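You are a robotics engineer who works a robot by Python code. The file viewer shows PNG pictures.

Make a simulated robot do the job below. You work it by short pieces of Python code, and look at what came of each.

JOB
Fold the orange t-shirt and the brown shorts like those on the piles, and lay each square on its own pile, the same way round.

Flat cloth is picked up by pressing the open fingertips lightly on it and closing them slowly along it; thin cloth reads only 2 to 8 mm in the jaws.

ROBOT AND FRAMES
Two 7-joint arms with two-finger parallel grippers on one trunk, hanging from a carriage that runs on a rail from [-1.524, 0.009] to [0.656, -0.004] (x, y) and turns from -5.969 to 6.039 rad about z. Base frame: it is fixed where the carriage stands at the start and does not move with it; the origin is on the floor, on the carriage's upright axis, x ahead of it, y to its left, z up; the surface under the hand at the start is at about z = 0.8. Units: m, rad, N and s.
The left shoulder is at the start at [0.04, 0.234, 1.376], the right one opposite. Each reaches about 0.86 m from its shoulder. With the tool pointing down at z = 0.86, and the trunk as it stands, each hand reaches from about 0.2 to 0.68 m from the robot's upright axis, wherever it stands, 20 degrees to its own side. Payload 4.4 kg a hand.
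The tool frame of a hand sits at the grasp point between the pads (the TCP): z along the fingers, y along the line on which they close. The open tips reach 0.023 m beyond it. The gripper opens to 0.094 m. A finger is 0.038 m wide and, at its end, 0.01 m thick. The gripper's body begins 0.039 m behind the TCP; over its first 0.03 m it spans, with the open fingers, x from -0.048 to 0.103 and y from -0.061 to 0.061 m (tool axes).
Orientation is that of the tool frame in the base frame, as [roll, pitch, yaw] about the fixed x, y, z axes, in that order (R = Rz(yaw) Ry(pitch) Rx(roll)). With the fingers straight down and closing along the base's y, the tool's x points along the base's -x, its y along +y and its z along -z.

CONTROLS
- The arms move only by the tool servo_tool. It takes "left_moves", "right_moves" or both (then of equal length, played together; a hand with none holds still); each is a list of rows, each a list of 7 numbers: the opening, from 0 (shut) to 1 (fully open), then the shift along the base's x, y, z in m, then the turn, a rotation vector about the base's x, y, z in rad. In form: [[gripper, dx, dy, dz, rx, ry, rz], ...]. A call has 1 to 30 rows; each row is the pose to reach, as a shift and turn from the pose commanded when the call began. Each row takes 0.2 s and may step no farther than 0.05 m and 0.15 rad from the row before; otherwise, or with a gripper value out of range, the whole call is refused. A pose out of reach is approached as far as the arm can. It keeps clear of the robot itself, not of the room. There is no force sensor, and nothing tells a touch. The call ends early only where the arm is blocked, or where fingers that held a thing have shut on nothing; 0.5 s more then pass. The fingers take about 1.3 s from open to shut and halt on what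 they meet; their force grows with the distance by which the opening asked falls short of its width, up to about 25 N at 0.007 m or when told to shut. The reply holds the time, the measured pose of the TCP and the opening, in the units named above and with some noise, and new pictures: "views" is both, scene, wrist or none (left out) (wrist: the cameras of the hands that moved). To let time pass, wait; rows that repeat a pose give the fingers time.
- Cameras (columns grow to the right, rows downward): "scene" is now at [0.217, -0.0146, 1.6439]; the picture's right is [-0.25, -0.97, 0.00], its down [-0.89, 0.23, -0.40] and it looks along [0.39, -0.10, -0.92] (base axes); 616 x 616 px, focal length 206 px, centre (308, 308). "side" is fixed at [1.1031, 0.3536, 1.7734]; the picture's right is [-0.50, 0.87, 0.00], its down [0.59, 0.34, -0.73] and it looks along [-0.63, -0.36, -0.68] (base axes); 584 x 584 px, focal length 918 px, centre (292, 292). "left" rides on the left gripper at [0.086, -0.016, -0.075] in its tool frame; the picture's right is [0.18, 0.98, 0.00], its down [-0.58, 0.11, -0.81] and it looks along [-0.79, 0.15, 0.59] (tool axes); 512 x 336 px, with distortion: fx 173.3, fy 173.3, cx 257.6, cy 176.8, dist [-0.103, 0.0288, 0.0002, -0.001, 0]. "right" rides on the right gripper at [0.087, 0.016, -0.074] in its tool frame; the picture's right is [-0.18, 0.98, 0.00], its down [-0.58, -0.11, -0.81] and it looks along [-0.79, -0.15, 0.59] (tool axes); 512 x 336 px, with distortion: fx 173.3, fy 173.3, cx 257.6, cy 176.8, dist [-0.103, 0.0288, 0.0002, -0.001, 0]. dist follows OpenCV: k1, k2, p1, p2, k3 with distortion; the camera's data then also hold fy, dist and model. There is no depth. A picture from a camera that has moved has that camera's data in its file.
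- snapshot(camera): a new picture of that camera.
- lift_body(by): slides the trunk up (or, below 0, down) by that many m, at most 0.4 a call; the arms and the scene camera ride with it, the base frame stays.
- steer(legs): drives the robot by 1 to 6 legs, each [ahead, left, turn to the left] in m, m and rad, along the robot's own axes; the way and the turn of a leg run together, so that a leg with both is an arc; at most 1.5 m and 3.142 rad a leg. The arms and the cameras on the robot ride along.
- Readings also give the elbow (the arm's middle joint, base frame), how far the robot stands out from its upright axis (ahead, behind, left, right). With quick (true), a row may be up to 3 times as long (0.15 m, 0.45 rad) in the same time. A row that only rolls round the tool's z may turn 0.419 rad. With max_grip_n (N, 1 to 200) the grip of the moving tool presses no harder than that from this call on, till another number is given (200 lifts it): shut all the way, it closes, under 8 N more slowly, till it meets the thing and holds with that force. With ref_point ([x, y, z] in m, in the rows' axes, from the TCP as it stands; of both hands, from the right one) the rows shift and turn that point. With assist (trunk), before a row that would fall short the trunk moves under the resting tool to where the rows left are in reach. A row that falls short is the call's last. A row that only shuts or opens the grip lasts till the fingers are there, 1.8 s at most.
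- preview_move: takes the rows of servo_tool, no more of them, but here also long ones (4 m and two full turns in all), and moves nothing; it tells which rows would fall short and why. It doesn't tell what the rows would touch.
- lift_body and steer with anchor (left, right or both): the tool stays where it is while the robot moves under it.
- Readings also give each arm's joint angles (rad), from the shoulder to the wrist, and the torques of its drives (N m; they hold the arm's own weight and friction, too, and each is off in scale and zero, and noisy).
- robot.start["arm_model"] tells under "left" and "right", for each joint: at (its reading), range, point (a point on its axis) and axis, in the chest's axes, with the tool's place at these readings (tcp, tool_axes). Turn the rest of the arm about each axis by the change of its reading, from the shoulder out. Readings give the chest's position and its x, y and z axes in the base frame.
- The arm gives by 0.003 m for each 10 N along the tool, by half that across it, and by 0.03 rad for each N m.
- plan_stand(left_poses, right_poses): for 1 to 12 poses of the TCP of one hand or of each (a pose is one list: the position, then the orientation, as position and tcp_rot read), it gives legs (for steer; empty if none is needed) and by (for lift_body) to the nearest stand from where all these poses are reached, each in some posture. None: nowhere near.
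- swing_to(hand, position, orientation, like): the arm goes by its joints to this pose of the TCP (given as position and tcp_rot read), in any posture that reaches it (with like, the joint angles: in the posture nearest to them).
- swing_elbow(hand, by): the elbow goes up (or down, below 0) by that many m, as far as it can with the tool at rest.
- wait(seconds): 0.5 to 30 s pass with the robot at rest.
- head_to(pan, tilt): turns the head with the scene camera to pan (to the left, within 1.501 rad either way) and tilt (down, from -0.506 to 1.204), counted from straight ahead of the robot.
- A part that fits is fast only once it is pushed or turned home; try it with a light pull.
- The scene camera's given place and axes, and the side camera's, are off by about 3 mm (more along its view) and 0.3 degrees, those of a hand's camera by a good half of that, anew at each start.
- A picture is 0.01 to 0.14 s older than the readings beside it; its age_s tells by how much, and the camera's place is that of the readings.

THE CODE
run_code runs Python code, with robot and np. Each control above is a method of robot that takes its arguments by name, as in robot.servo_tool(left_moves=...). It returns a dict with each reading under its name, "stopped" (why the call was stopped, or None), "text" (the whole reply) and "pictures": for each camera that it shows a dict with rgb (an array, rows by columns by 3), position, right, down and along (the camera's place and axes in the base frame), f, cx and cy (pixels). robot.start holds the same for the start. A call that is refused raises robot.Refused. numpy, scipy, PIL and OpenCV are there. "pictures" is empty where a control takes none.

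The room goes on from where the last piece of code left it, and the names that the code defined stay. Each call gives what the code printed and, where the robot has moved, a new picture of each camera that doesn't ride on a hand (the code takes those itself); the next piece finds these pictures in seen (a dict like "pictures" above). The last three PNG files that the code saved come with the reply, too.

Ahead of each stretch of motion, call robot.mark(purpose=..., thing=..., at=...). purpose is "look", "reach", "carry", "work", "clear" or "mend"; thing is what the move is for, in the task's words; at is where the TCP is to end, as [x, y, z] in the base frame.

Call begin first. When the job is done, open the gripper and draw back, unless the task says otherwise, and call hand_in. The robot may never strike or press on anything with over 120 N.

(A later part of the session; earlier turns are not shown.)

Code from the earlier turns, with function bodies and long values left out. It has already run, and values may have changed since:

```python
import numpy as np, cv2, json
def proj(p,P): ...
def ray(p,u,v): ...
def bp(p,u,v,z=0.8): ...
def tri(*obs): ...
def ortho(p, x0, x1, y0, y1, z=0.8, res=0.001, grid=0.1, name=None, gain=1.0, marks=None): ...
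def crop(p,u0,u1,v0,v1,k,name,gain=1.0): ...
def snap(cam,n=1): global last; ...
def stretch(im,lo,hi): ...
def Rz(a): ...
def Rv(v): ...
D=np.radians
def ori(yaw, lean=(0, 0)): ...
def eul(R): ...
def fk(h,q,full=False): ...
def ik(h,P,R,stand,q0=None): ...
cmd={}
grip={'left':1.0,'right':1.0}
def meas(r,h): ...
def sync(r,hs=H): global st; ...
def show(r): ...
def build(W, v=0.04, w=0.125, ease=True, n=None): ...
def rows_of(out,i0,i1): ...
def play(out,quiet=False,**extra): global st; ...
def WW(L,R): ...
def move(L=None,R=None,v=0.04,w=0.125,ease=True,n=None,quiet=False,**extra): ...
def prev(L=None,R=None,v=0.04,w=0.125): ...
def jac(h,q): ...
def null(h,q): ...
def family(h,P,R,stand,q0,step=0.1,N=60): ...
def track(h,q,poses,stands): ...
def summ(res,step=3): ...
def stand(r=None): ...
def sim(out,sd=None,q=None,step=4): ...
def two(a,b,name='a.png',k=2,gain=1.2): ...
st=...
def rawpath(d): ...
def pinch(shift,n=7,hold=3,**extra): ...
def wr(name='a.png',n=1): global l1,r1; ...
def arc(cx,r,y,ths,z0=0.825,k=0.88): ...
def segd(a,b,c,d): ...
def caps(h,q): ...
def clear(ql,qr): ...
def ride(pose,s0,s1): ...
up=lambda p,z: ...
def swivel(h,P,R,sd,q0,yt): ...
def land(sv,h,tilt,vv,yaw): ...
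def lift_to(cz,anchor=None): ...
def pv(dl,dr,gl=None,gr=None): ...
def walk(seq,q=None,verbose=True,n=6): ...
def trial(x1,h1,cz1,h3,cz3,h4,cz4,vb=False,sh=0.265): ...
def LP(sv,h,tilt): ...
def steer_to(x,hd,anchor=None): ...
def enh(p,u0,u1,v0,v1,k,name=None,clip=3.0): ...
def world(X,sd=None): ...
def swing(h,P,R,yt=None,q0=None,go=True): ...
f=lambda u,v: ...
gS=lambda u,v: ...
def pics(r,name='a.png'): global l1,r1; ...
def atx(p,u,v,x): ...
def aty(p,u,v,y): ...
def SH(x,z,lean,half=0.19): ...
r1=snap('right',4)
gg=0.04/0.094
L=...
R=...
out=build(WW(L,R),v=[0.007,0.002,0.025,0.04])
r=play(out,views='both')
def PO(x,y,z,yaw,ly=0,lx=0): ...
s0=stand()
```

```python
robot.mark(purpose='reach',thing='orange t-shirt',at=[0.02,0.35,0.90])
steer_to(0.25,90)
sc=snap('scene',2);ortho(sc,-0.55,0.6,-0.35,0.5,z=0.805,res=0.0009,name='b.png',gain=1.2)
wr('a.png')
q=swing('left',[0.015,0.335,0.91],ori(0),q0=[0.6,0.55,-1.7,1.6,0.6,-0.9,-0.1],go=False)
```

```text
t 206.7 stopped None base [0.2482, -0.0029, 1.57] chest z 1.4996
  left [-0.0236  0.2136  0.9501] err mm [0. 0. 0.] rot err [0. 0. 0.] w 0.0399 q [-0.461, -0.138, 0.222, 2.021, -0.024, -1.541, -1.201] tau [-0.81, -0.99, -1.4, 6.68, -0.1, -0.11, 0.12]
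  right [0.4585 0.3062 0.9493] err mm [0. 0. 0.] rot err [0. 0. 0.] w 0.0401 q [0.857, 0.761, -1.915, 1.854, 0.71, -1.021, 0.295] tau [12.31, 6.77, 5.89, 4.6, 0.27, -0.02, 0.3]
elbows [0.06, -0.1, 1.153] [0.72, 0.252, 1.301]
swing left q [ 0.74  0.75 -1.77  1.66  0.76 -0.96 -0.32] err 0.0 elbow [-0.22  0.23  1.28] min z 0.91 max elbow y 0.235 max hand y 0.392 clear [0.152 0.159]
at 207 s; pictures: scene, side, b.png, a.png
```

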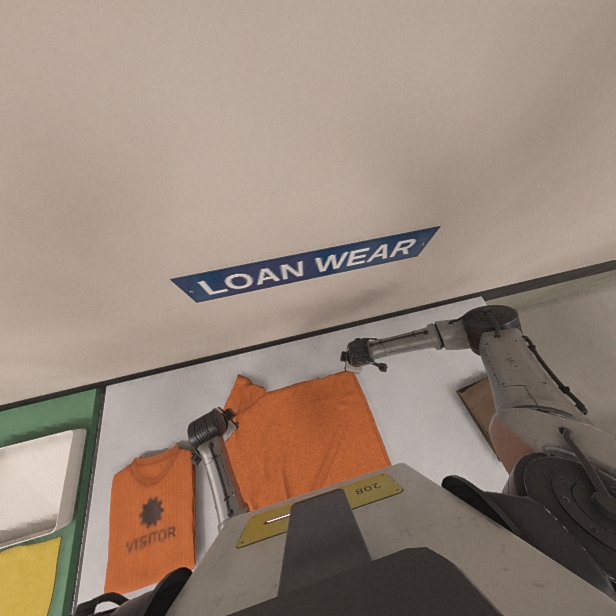

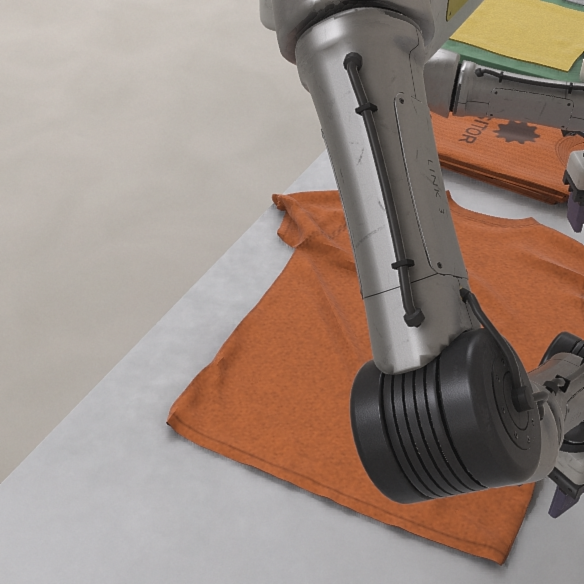

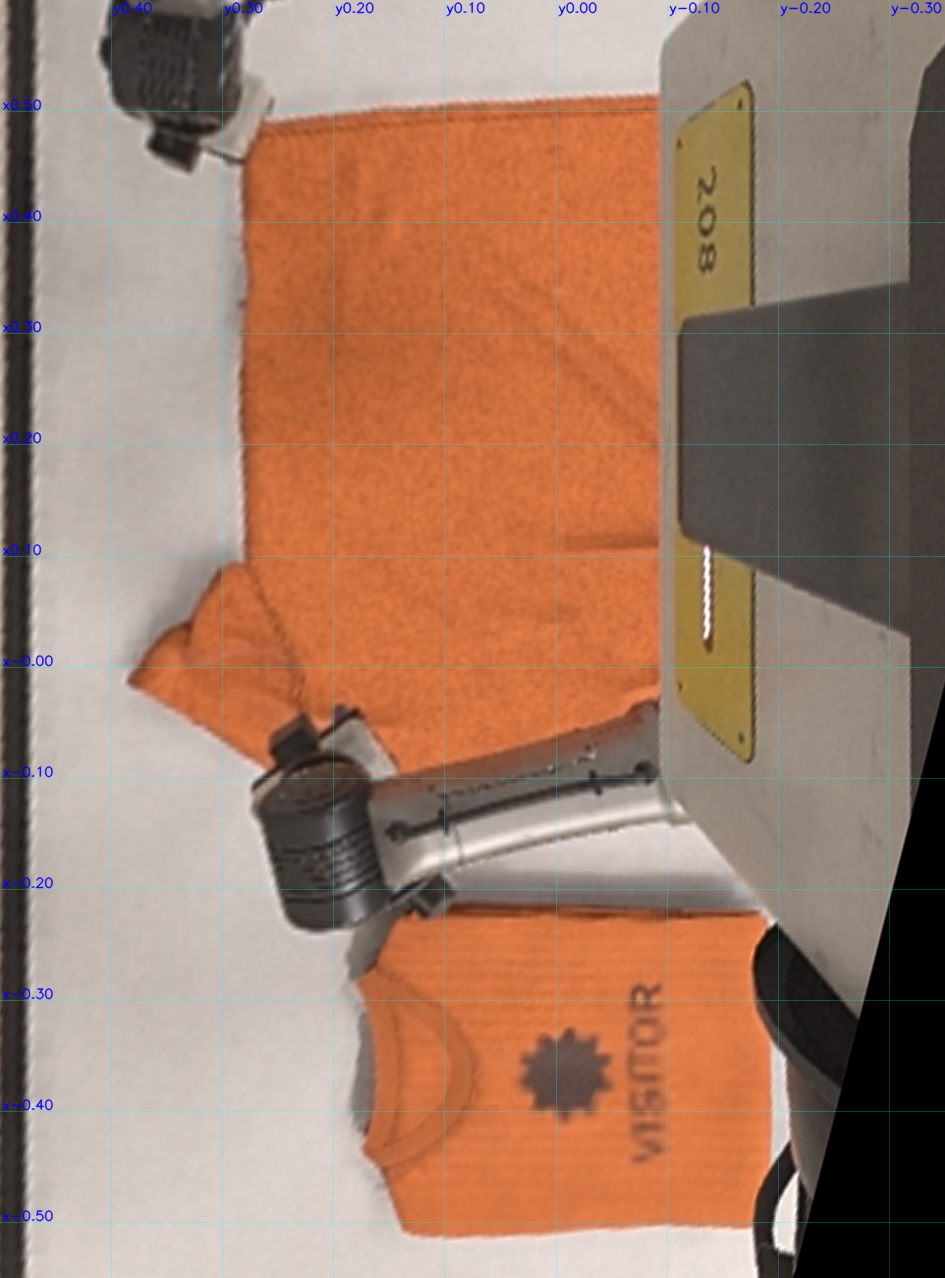

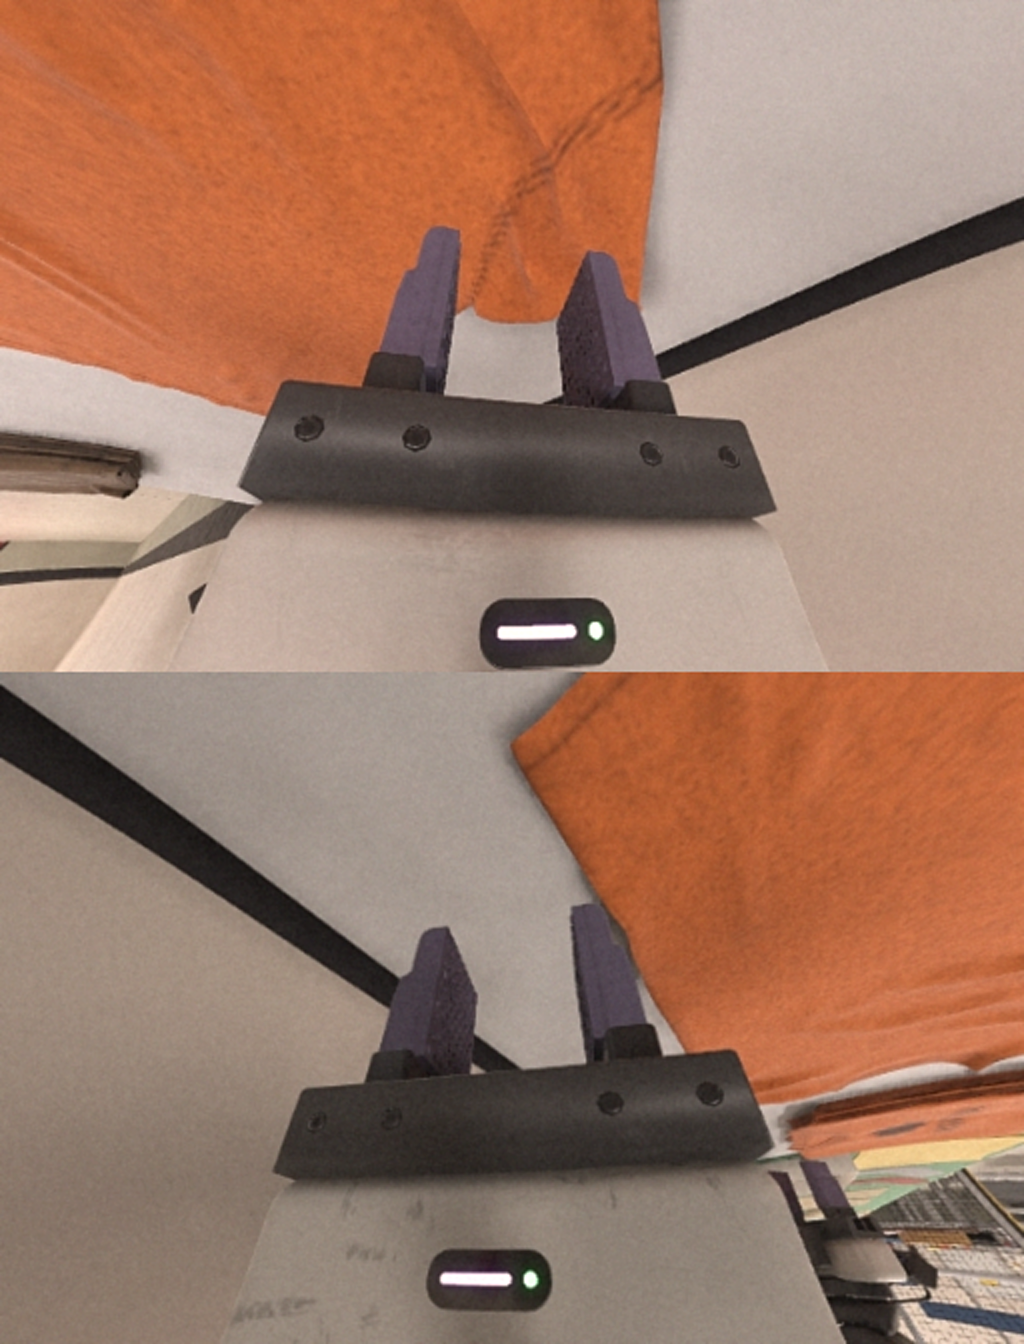

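```python
scP=sc;print('hem corner',bp(r1,511/2,(745-672)/2,0.803).round(3))
robot.mark(purpose='reach',thing='orange t-shirt',at=[0.005,0.345,0.823])
swing('left',[0.005,0.338,0.885],ori(0),q0=q)
g=0.042/0.094
L=[([0.005,0.344,0.845],ori(0),g),([0.005,0.345,0.823],None,g)]
R=[([0.466,0.27,0.855],ori(180),g),([0.466,0.267,0.823],None,g)]
out=build(WW(L,R),v=[0.03,0.012]);o=sim(out,step=0)
r=play(out,views='wrist');pics(r)
```

```text
hem corner [0.49  0.287 0.803]
swing left q [ 0.72  0.72 -1.78  1.56  0.77 -0.89 -0.36] err 0.0001 elbow [-0.21  0.23  1.27] min z 0.885 max elbow y 0.233 max hand y 0.387 clear [0.15  0.159]
t 211.4 stopped None base [0.2484, -0.0029, 1.57] chest z 1.5004
  left [0.0054 0.3376 0.8846] err mm [0. 0. 0.] rot err [0. 0. 0.] w 0.0399 q [0.696, 0.723, -1.744, 1.553, 0.77, -0.904, -0.387] tau [11.39, 5.91, 2.69, 3.42, -0.01, -0.14, 0.18]
  right [0.459  0.3059 0.9492] err mm [ 0.5 -0.3 -0.1] rot err [0. 0. 0.] w 0.0401 q [0.857, 0.759, -1.916, 1.852, 0.71, -1.019, 0.295] tau [12.91, 6.22, 5.89, 4.8, 0.22, -0.02, 0.33]
elbows [-0.21, 0.227, 1.266] [0.72, 0.253, 1.301]
left N 8 max err 0.0003 max elbow y 0.23 min elbow z 1.234 
   qmin [ 0.64  0.6  -1.75  1.28  0.77 -0.89 -0.47] 
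   qmax [ 0.69  0.71 -1.74  1.54  0.81 -0.77 -0.39]
right N 8 max err 0.0003 max elbow y 0.251 min elbow z 1.244 
   qmin [ 0.72  0.58 -2.07  1.46  0.6  -0.99 -0.02] 
   qmax [ 0.84  0.75 -1.94  1.82  0.68 -0.74  0.26]
rows 8 wall 27.6
t 213.4 stopped None base [0.2484, -0.0029, 1.57] chest z 1.5004
  left [0.0054 0.3461 0.8264] err mm [0.4 1.1 3.4] rot err [ 0.004 -0.005 -0.002] w 0.041 q [0.637, 0.607, -1.742, 1.292, 0.81, -0.77, -0.482] tau [9.73, 6.21, 0.89, 0.98, -0.29, 0.13, -0.01]
  right [0.4661 0.2675 0.8254] err mm [0.1 0.5 2.4] rot err [-0.006  0.002  0.   ] w 0.0403 q [0.726, 0.581, -2.07, 1.47, 0.616, -0.74, -0.031] tau [11.1, 5.52, 3.39, 3.14, 0.15, 0.09, 0.27]
at 213 s; pictures: scene, side, a.png
```

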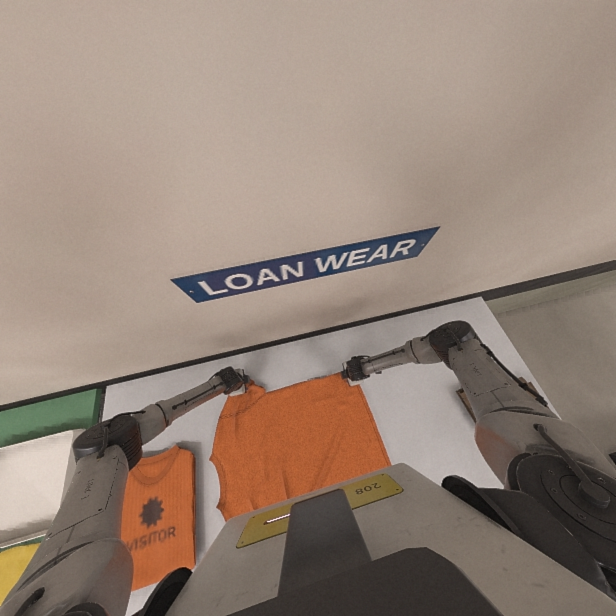

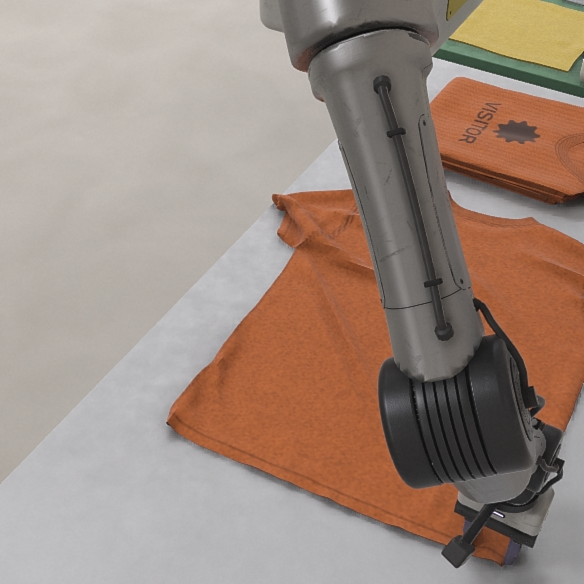

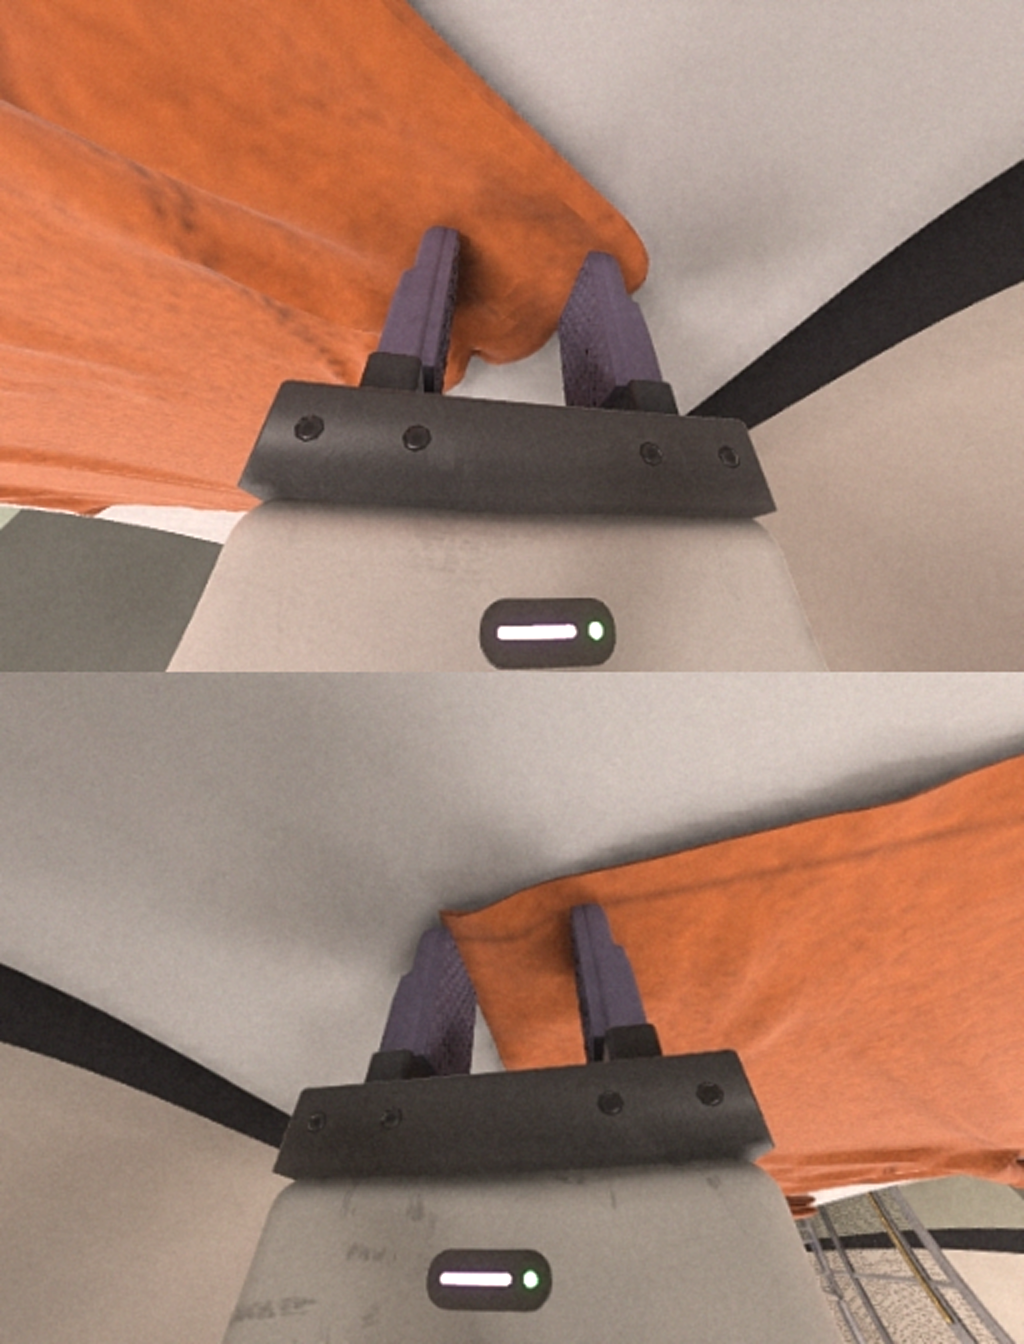

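```python
import inspect
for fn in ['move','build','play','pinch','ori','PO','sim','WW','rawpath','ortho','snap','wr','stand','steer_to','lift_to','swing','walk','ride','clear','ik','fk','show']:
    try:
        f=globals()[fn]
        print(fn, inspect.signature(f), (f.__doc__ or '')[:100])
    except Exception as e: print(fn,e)
print(cmd, grip)
show(st) if False else None
print({k:(v if not isinstance(v,(dict,)) else '...') for k,v in st.items() if k not in ('pictures','text')})
s=snap('side',1); sc=snap('scene',1)
from PIL import Image
Image.fromarray(s['rgb'].astype('uint8')).resize((1168,1168)).save('side.png')
Image.fromarray(sc['rgb'].astype('uint8')).resize((1232,1232)).save('scene.png')
```

```text
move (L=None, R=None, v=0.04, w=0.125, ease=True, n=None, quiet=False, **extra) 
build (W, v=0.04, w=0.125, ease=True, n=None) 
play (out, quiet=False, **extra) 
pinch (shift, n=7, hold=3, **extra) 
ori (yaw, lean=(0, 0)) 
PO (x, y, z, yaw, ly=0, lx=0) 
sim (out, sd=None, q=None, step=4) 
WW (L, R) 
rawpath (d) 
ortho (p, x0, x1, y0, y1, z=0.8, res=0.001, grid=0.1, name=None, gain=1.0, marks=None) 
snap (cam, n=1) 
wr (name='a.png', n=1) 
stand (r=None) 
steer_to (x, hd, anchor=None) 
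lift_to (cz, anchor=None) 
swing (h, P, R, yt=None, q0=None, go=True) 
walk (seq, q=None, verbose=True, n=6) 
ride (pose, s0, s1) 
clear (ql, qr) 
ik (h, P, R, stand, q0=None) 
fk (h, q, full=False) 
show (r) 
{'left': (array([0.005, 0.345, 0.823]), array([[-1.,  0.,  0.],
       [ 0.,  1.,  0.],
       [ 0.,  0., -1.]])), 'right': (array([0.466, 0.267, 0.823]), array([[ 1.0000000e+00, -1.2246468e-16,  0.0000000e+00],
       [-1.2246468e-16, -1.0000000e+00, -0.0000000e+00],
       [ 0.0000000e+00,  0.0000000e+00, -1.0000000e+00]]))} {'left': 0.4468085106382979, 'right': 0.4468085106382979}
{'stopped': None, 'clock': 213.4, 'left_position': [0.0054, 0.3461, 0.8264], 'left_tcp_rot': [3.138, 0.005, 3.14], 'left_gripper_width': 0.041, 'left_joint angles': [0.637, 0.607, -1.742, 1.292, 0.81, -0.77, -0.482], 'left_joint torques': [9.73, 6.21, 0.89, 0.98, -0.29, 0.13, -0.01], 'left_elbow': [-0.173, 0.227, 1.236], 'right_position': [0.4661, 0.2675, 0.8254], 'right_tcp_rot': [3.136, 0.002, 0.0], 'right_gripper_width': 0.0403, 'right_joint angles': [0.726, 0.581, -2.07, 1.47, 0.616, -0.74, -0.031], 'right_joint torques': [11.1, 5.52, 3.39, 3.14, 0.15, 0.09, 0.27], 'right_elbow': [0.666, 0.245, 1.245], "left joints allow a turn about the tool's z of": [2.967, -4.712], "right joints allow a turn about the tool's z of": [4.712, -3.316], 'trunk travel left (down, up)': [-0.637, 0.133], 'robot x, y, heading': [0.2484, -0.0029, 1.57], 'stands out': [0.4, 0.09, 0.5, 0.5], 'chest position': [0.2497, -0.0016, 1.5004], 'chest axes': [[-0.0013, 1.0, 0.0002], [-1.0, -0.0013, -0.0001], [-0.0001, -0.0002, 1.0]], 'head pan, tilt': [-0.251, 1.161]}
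at 213 s; pictures: side.png, scene.png
```

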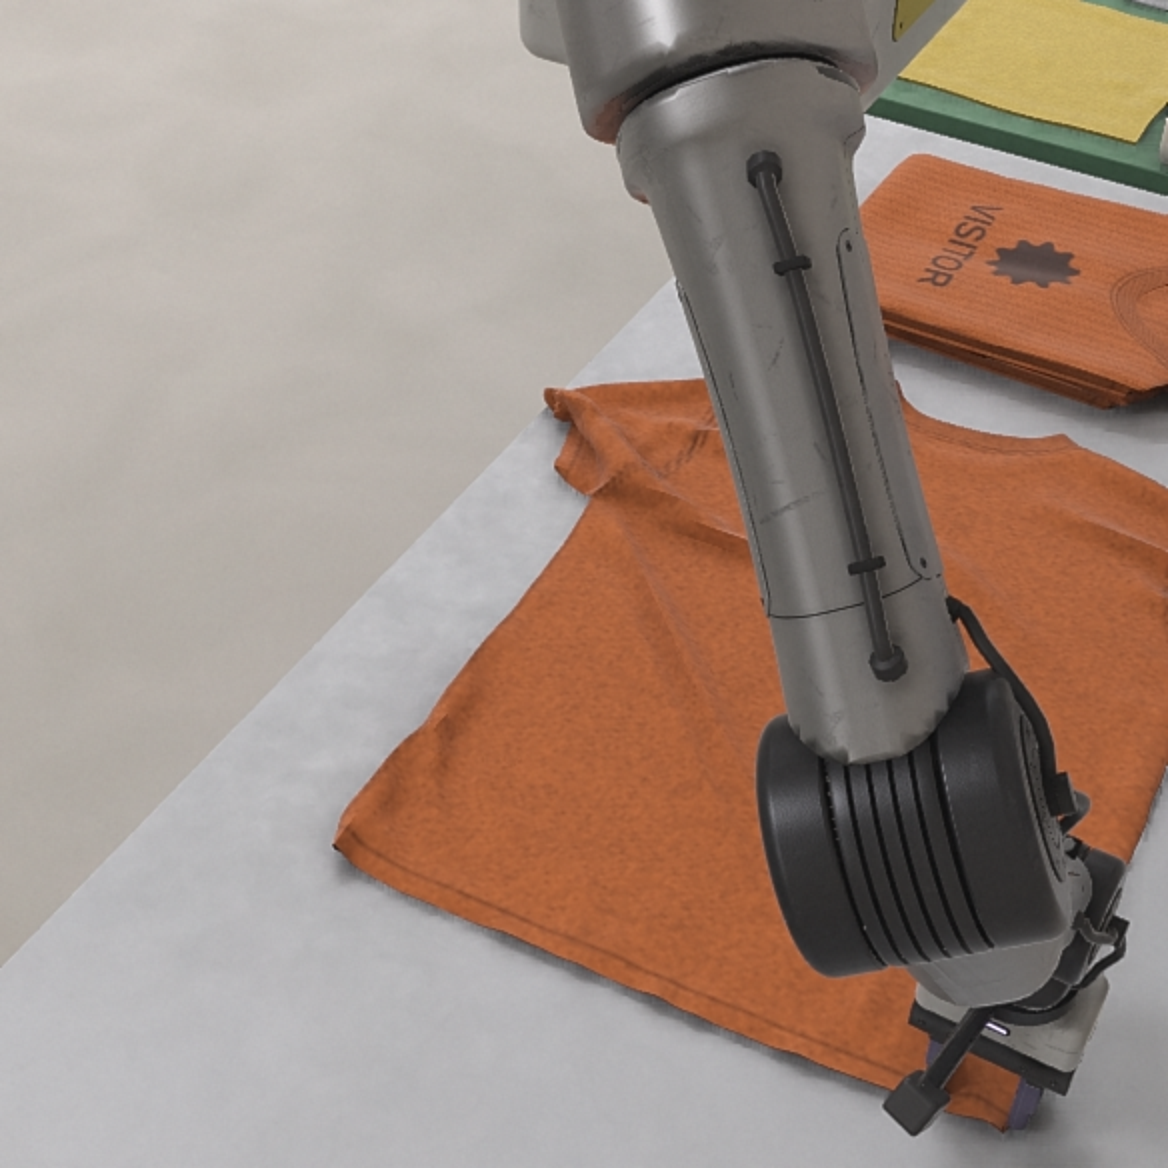

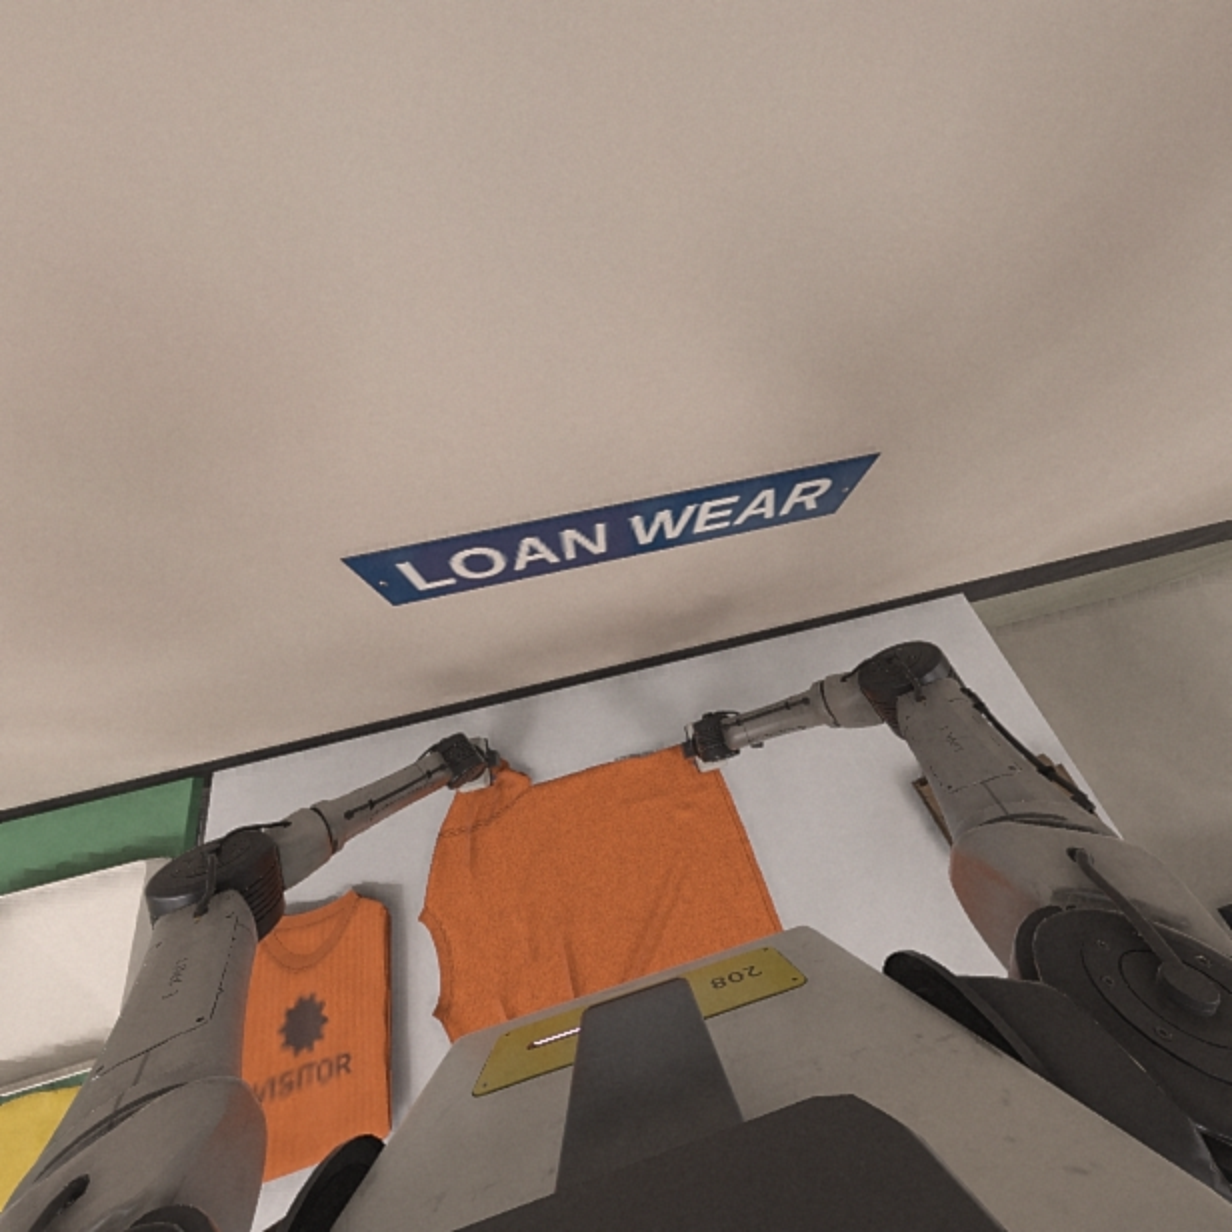

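```python
robot.mark(purpose='work',thing='orange t-shirt: wall-side edge',at=[0.005,0.330,0.824])
r=pinch({'left':[0,-0.015,0.0005],'right':[0,-0.015,0.0005]},views='wrist')
print(cmd,grip)
print(st['left_gripper_width'],st['right_gripper_width'])
wr('a.png')
```

```text
rows 10 wall 56.5
t 215.5 stopped None base [0.2484, -0.0029, 1.57] chest z 1.5
  left [0.0053 0.3337 0.8267] err mm [0.3 3.7 3.2] rot err [ 0.006 -0.003 -0.002] w 0.0066 q [0.618, 0.625, -1.74, 1.332, 0.764, -0.78, -0.443] tau [7.71, 6.74, -0.21, 1.88, 0.07, -0.41, 0.15]
  right [0.4661 0.2542 0.8258] err mm [0.1 2.2 2.3] rot err [-0.002  0.002  0.002] w 0.0068 q [0.702, 0.595, -2.063, 1.499, 0.565, -0.757, 0.002] tau [8.64, 6.58, 2.57, 3.36, 0.43, -0.04, 0.29]
{'left': (array([0.005 , 0.33  , 0.8235]), array([[-1.,  0.,  0.],
       [ 0.,  1.,  0.],
       [ 0.,  0., -1.]])), 'right': (array([0.466 , 0.252 , 0.8235]), array([[ 1.0000000e+00, -1.2246468e-16,  0.0000000e+00],
       [-1.2246468e-16, -1.0000000e+00, -0.0000000e+00],
       [ 0.0000000e+00,  0.0000000e+00, -1.0000000e+00]]))} {'left': 0.0, 'right': 0.0}
0.0066 0.0068
at 216 s; pictures: scene, side, a.png
```

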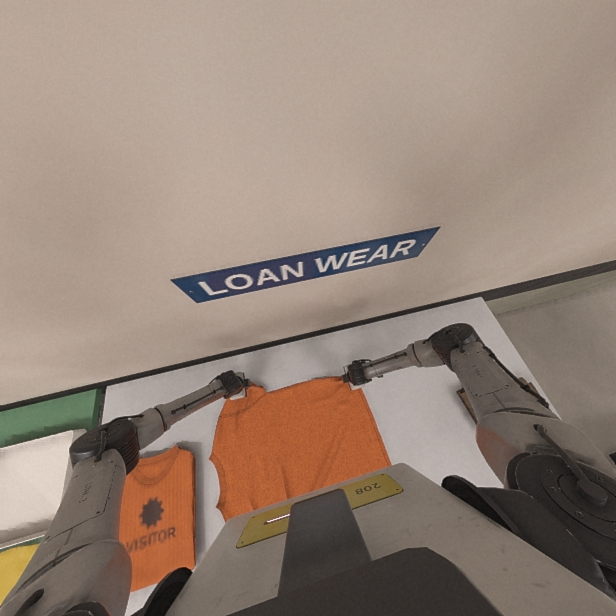

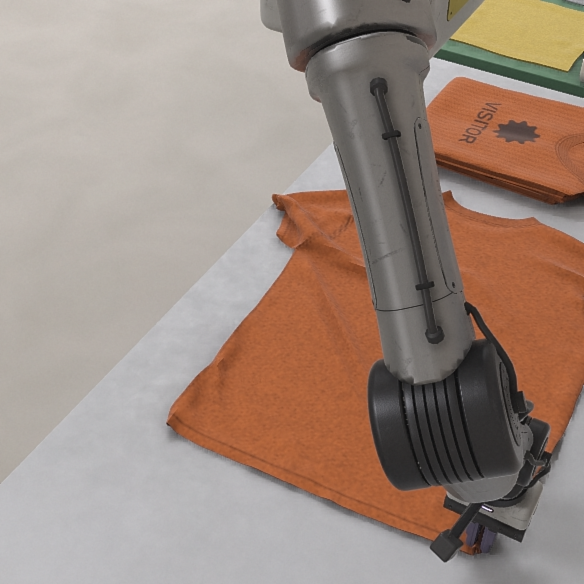

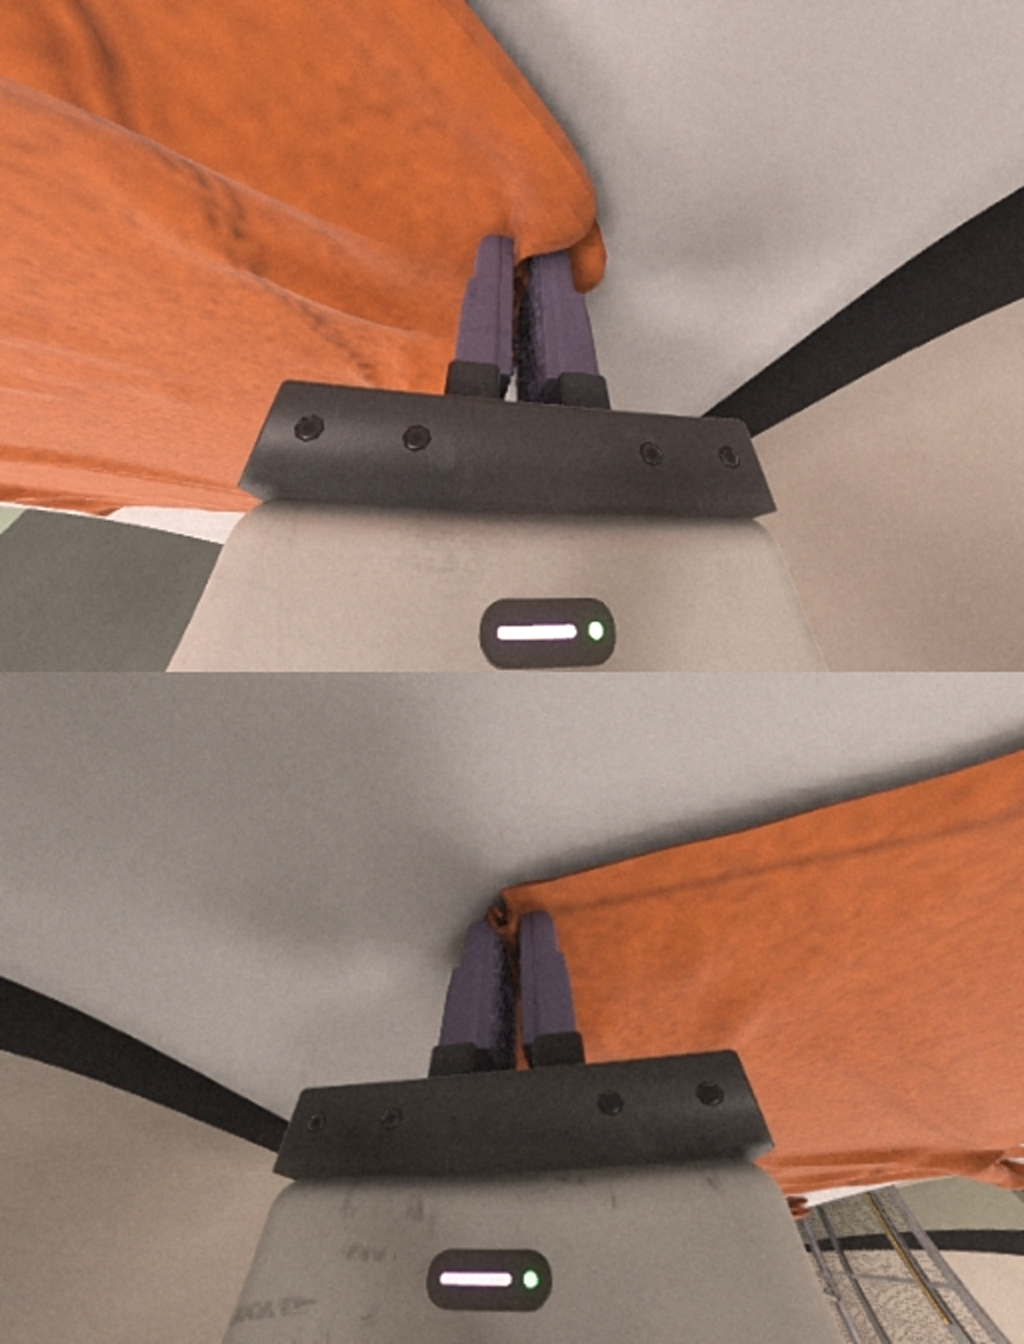

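```python
def tipPO(x,y,z,yaw,ly=0,lx=0):
    R=ori(yaw,(lx,ly)) 
    return (np.array([x,y,z])-0.023*R[:,2],R)
print(PO(0,0,0,0,35)[1][:,2], tipPO(0,0,0,0,35)[1][:,2], ori(180,(0,35))[:,2])
def arc(p0,p1,hgt,yaw,lean,ths,zend=0.816,g=0.0,z0=0.803,dx=0.0):
    W=[]
    p0=np.array(p0);p1=np.array(p1)
    for th in ths:
        s=(1-np.cos(D(th)))/2
        xy=p0+(p1-p0)*s
        z=z0+(zend-z0)*s+hgt*np.sin(D(th))
        P,R=tipPO(xy[0]+dx*np.sin(D(th)),xy[1],z,yaw,lean*min(1,th/150))
        W.append((P,R,g))
    return W
ths=[15,30,45,60,75,90,105,120,135]
L=arc((0.005,0.331),(0.012,0.017),0.130,0,35,ths,dx=-0.002)
Rr=arc((0.466,0.252),(0.475,0.121),0.052,180,35,ths,dx=0.003)
for a,b in zip(L,Rr): print(np.round(a[0],3),np.round(b[0],3))
out=build(WW(L,Rr),0.03,0.1)
print(sim(out,step=3))
```

```text
[ 0.          0.57357644 -0.81915204] [ 0.          0.57357644 -0.81915204] [ 0.          0.57357644 -0.81915204]
[0.005 0.324 0.86 ] [0.467 0.248 0.84 ]
[0.004 0.307 0.892] [0.468 0.24  0.853]
[0.005 0.281 0.919] [0.469 0.229 0.864]
[0.005 0.247 0.941] [0.471 0.214 0.874]
[0.006 0.208 0.955] [0.472 0.197 0.88 ]
[0.007 0.166 0.961] [0.474 0.178 0.883]
[0.007 0.124 0.958] [0.475 0.16  0.882]
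[0.009 0.085 0.946] [0.475 0.143 0.878]
[0.01  0.051 0.926] [0.476 0.128 0.87 ]
left N 14 max err 0.0001 max elbow y 0.219 min elbow z 1.239 
   qmin [ 0.03  0.65 -1.83  1.4  -0.74 -1.3  -0.39] 
   qmax [ 0.62  0.97 -1.7   2.14  0.71 -0.8   0.46]
    0 [ 0.62  0.65 -1.74  1.4   0.71 -0.8  -0.39] err 0.0 elbow [-0.189  0.219  1.239]
    3 [ 0.58  0.83 -1.71  1.79  0.4  -0.96 -0.14] err 0.0 elbow [-0.242  0.188  1.268]
    6 [ 0.44  0.95 -1.72  2.07  0.04 -1.11  0.07] err 0.0 elbow [-0.272  0.14   1.278]
    9 [ 0.23  0.97 -1.77  2.14 -0.37 -1.22  0.25] err 0.0 elbow [-0.277  0.09   1.267]
    12 [ 0.05  0.9  -1.83  2.   -0.7  -1.29  0.43] err 0.0 elbow [-0.26   0.046  1.243]
    13 [ 0.03  0.88 -1.83  1.96 -0.74 -1.3   0.46] err 0.0 elbow [-0.256  0.041  1.239]
right N 14 max err 0.0002 max elbow y 0.235 min elbow z 1.217 
   qmin [ 0.32  0.61 -2.05  1.53 -0.54 -1.22  0.04] 
   qmax [ 0.69  0.78 -2.    1.85  0.51 -0.78  0.57]
    0 [ 0.69  0.61 -2.05  1.53  0.51 -0.78  0.04] err 0.0 elbow [0.675 0.235 1.243]
    3 [ 0.64  0.7  -2.01  1.7   0.23 -0.9   0.2 ] err 0.0 elbow [0.703 0.212 1.248]
    6 [ 0.55  0.76 -2.    1.82 -0.04 -1.03  0.33] err 0.0 elbow [0.72  0.182 1.245]
    9 [ 0.44  0.78 -2.    1.85 -0.3  -1.13  0.45] err 0.0 elbow [0.725 0.151 1.235]
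    12 [ 0.34  0.75 -2.01  1.79 -0.52 -1.21  0.56] err 0.0 elbow [0.718 0.124 1.219]
    13 [ 0.32  0.75 -2.01  1.78 -0.54 -1.22  0.57] err 0.0 elbow [0.716 0.121 1.217]
{'left': array([ 0.03499474,  0.88337237, -1.83282549,  1.96454652, -0.74055108,
       -1.29747071,  0.46102099]), 'right': array([ 0.32441131,  0.74518064, -2.01460183,  1.77759024, -0.54324541,
       -1.21976979,  0.57283336])}
at 216 s; pictures: none, as the robot has not moved
```

```python
robot.mark(purpose='work',thing='orange t-shirt: fold the wall-side strip over',at=[0.012,0.004,0.835])
r=play(out,views='both')
wr('a.png')
sc=r['pictures']['scene']
ortho(sc,-0.25,0.6,-0.1,0.45,0.805,0.001,0.1,'o.png')
```

```text
rows 14 wall 97.7
t 218.8 stopped None base [0.2484, -0.0029, 1.57] chest z 1.4992
  left [0.0096 0.0513 0.9259] err mm [0.  0.3 0.3] rot err [ 0.002 -0.002  0.002] w 0.0045 q [0.03, 0.89, -1.819, 1.969, -0.742, -1.29, 0.454] tau [-1.32, 10.09, -1.85, 5.64, -0.4, -0.36, 0.05]
  right [0.4757 0.1278 0.8709] err mm [-0.1 -0.4  0.4] rot err [ 0.002 -0.002  0.   ] w 0.0034 q [0.318, 0.747, -2.002, 1.782, -0.543, -1.222, 0.564] tau [3.08, 8.63, 1.17, 5.7, -0.16, -0.41, 0.27]
at 219 s; pictures: scene, side, a.png, o.png
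```

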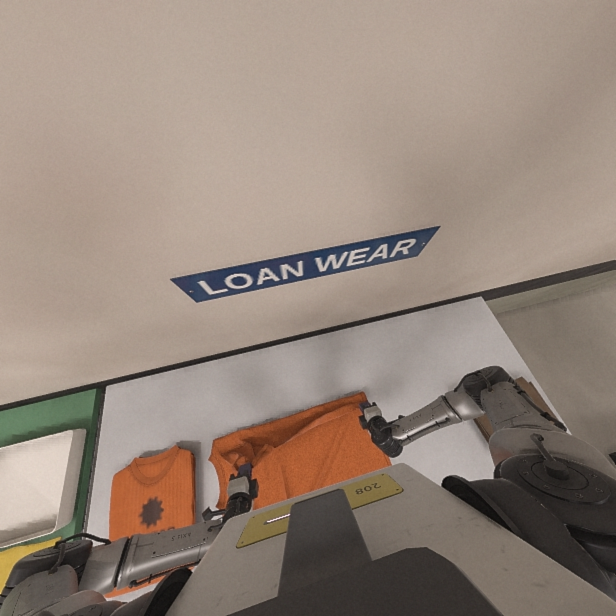

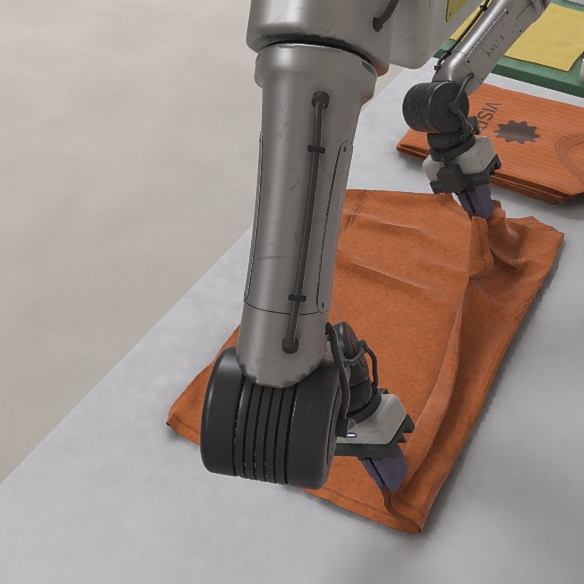

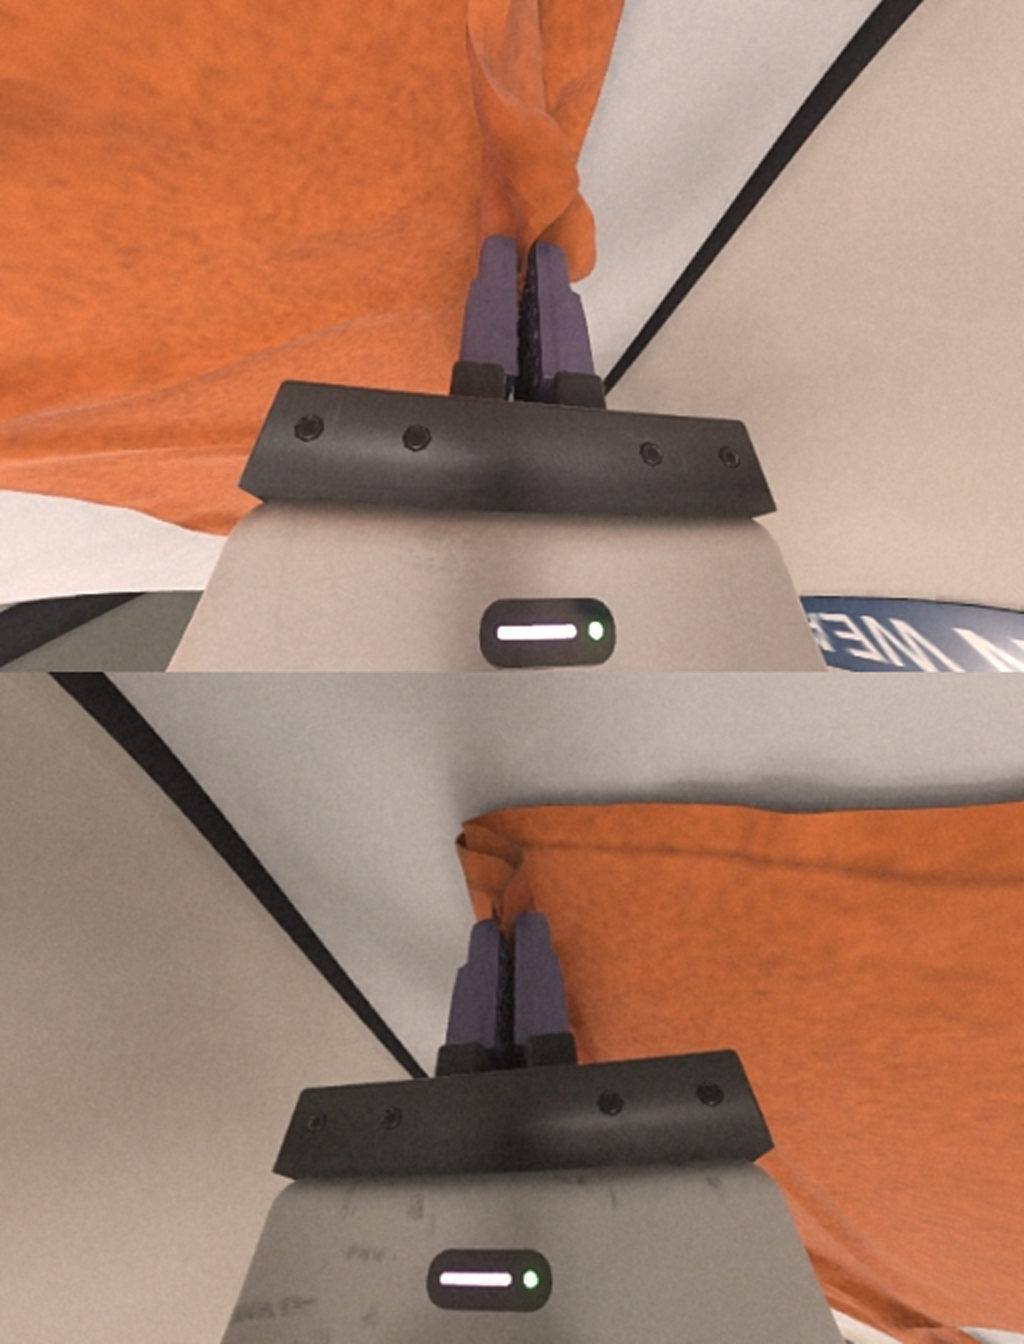

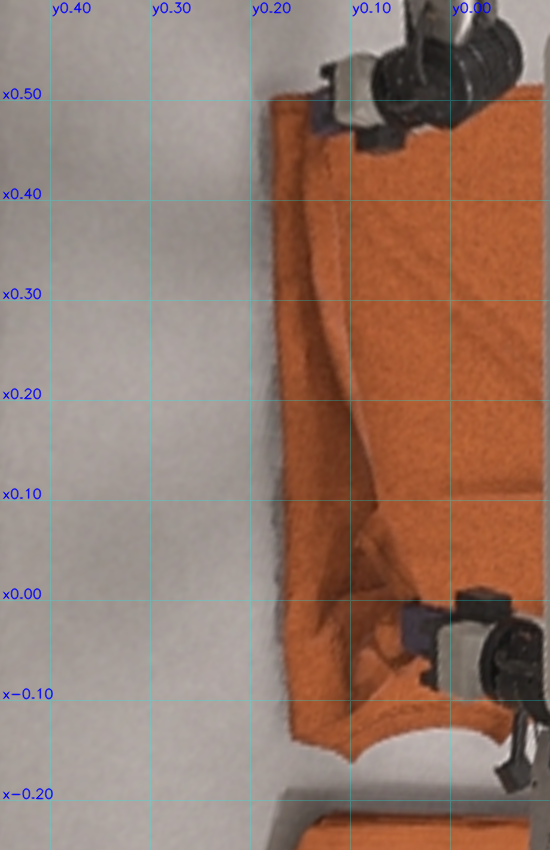

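```python
s=snap('side',3); sc=snap('scene',3)
enh(s,350,584,160,560,3,'a.png',2.0)
enh(sc,195,400,370,520,6,'b.png',2.0)
```

```text
at 219 s; pictures: a.png, b.png
```

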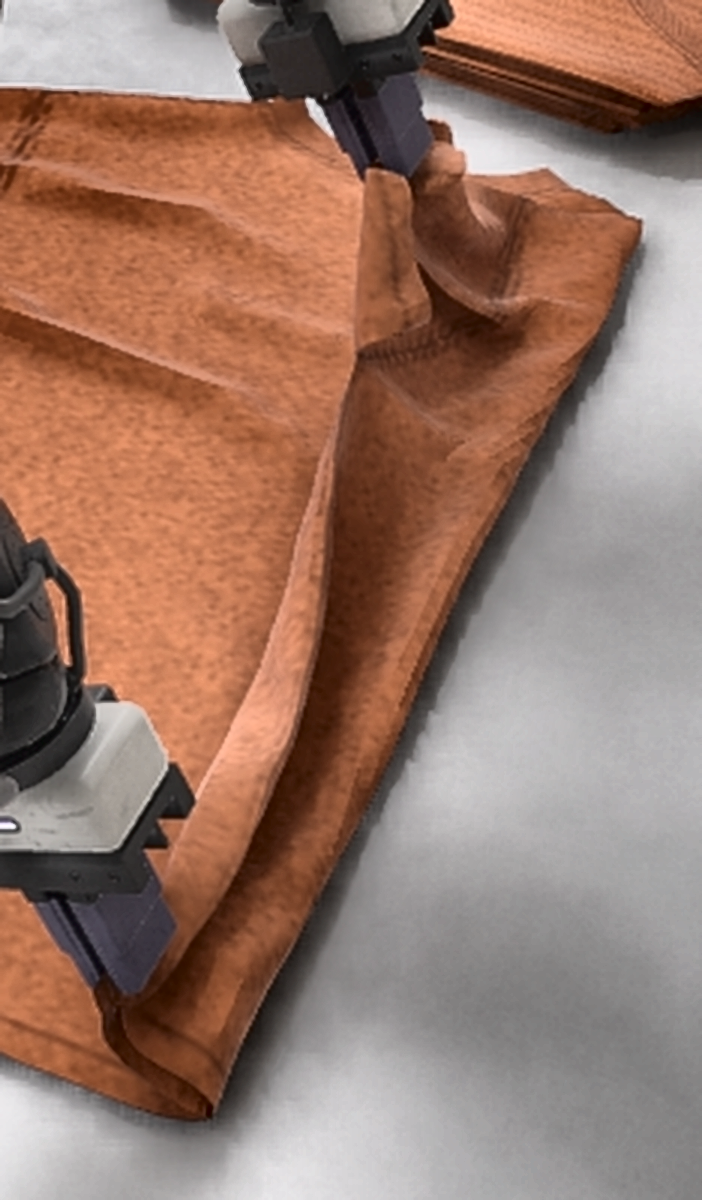

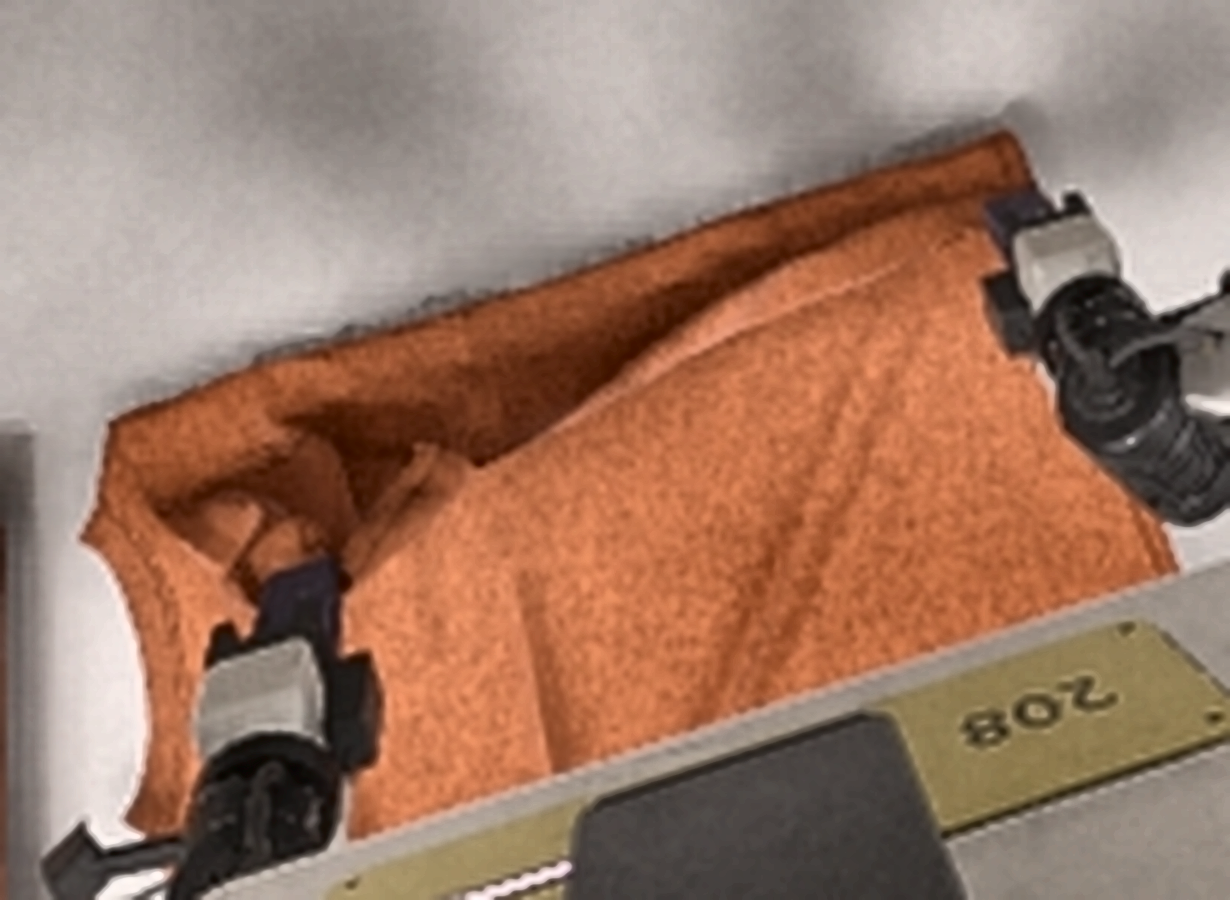

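```python
ths=[150,165,180]
L=arc((0.005,0.331),(0.011,0.018),0.130,0,35,ths,dx=-0.002,zend=0.817)
Rr=arc((0.466,0.252),(0.477,0.121),0.052,180,35,ths,dx=0.003,zend=0.815)
r=move(L,Rr,v=0.025,views='both')
wr('a.png')
s=snap('side',2)
enh(s,330,584,160,560,3,'b.png',2.0)
sc=r['pictures']['scene']
ortho(sc,-0.25,0.6,-0.1,0.35,0.805,0.001,0.1,'o.png')
```

```text
rows 6 wall 53.4
t 220.9 stopped None base [0.2484, -0.0029, 1.57] chest z 1.4997
  left [0.0108 0.0048 0.8364] err mm [-0.2 -0.   0.6] rot err [-0.    -0.002  0.002] w 0.0045 q [-0.063, 0.703, -1.833, 1.548, -0.895, -1.222, 0.696] tau [-3.31, 8.29, -3.01, 4.74, -0.48, -0.48, 0.1]
  right [0.4769 0.1076 0.8336] err mm [-0.1 -0.2 -0.2] rot err [-0.003 -0.002 -0.   ] w 0.0033 q [0.246, 0.67, -2.012, 1.6, -0.651, -1.213, 0.682] tau [1.9, 8.57, 0.58, 5.43, -0.06, -0.46, 0.25]
at 221 s; pictures: scene, side, a.png, b.png, o.png
```

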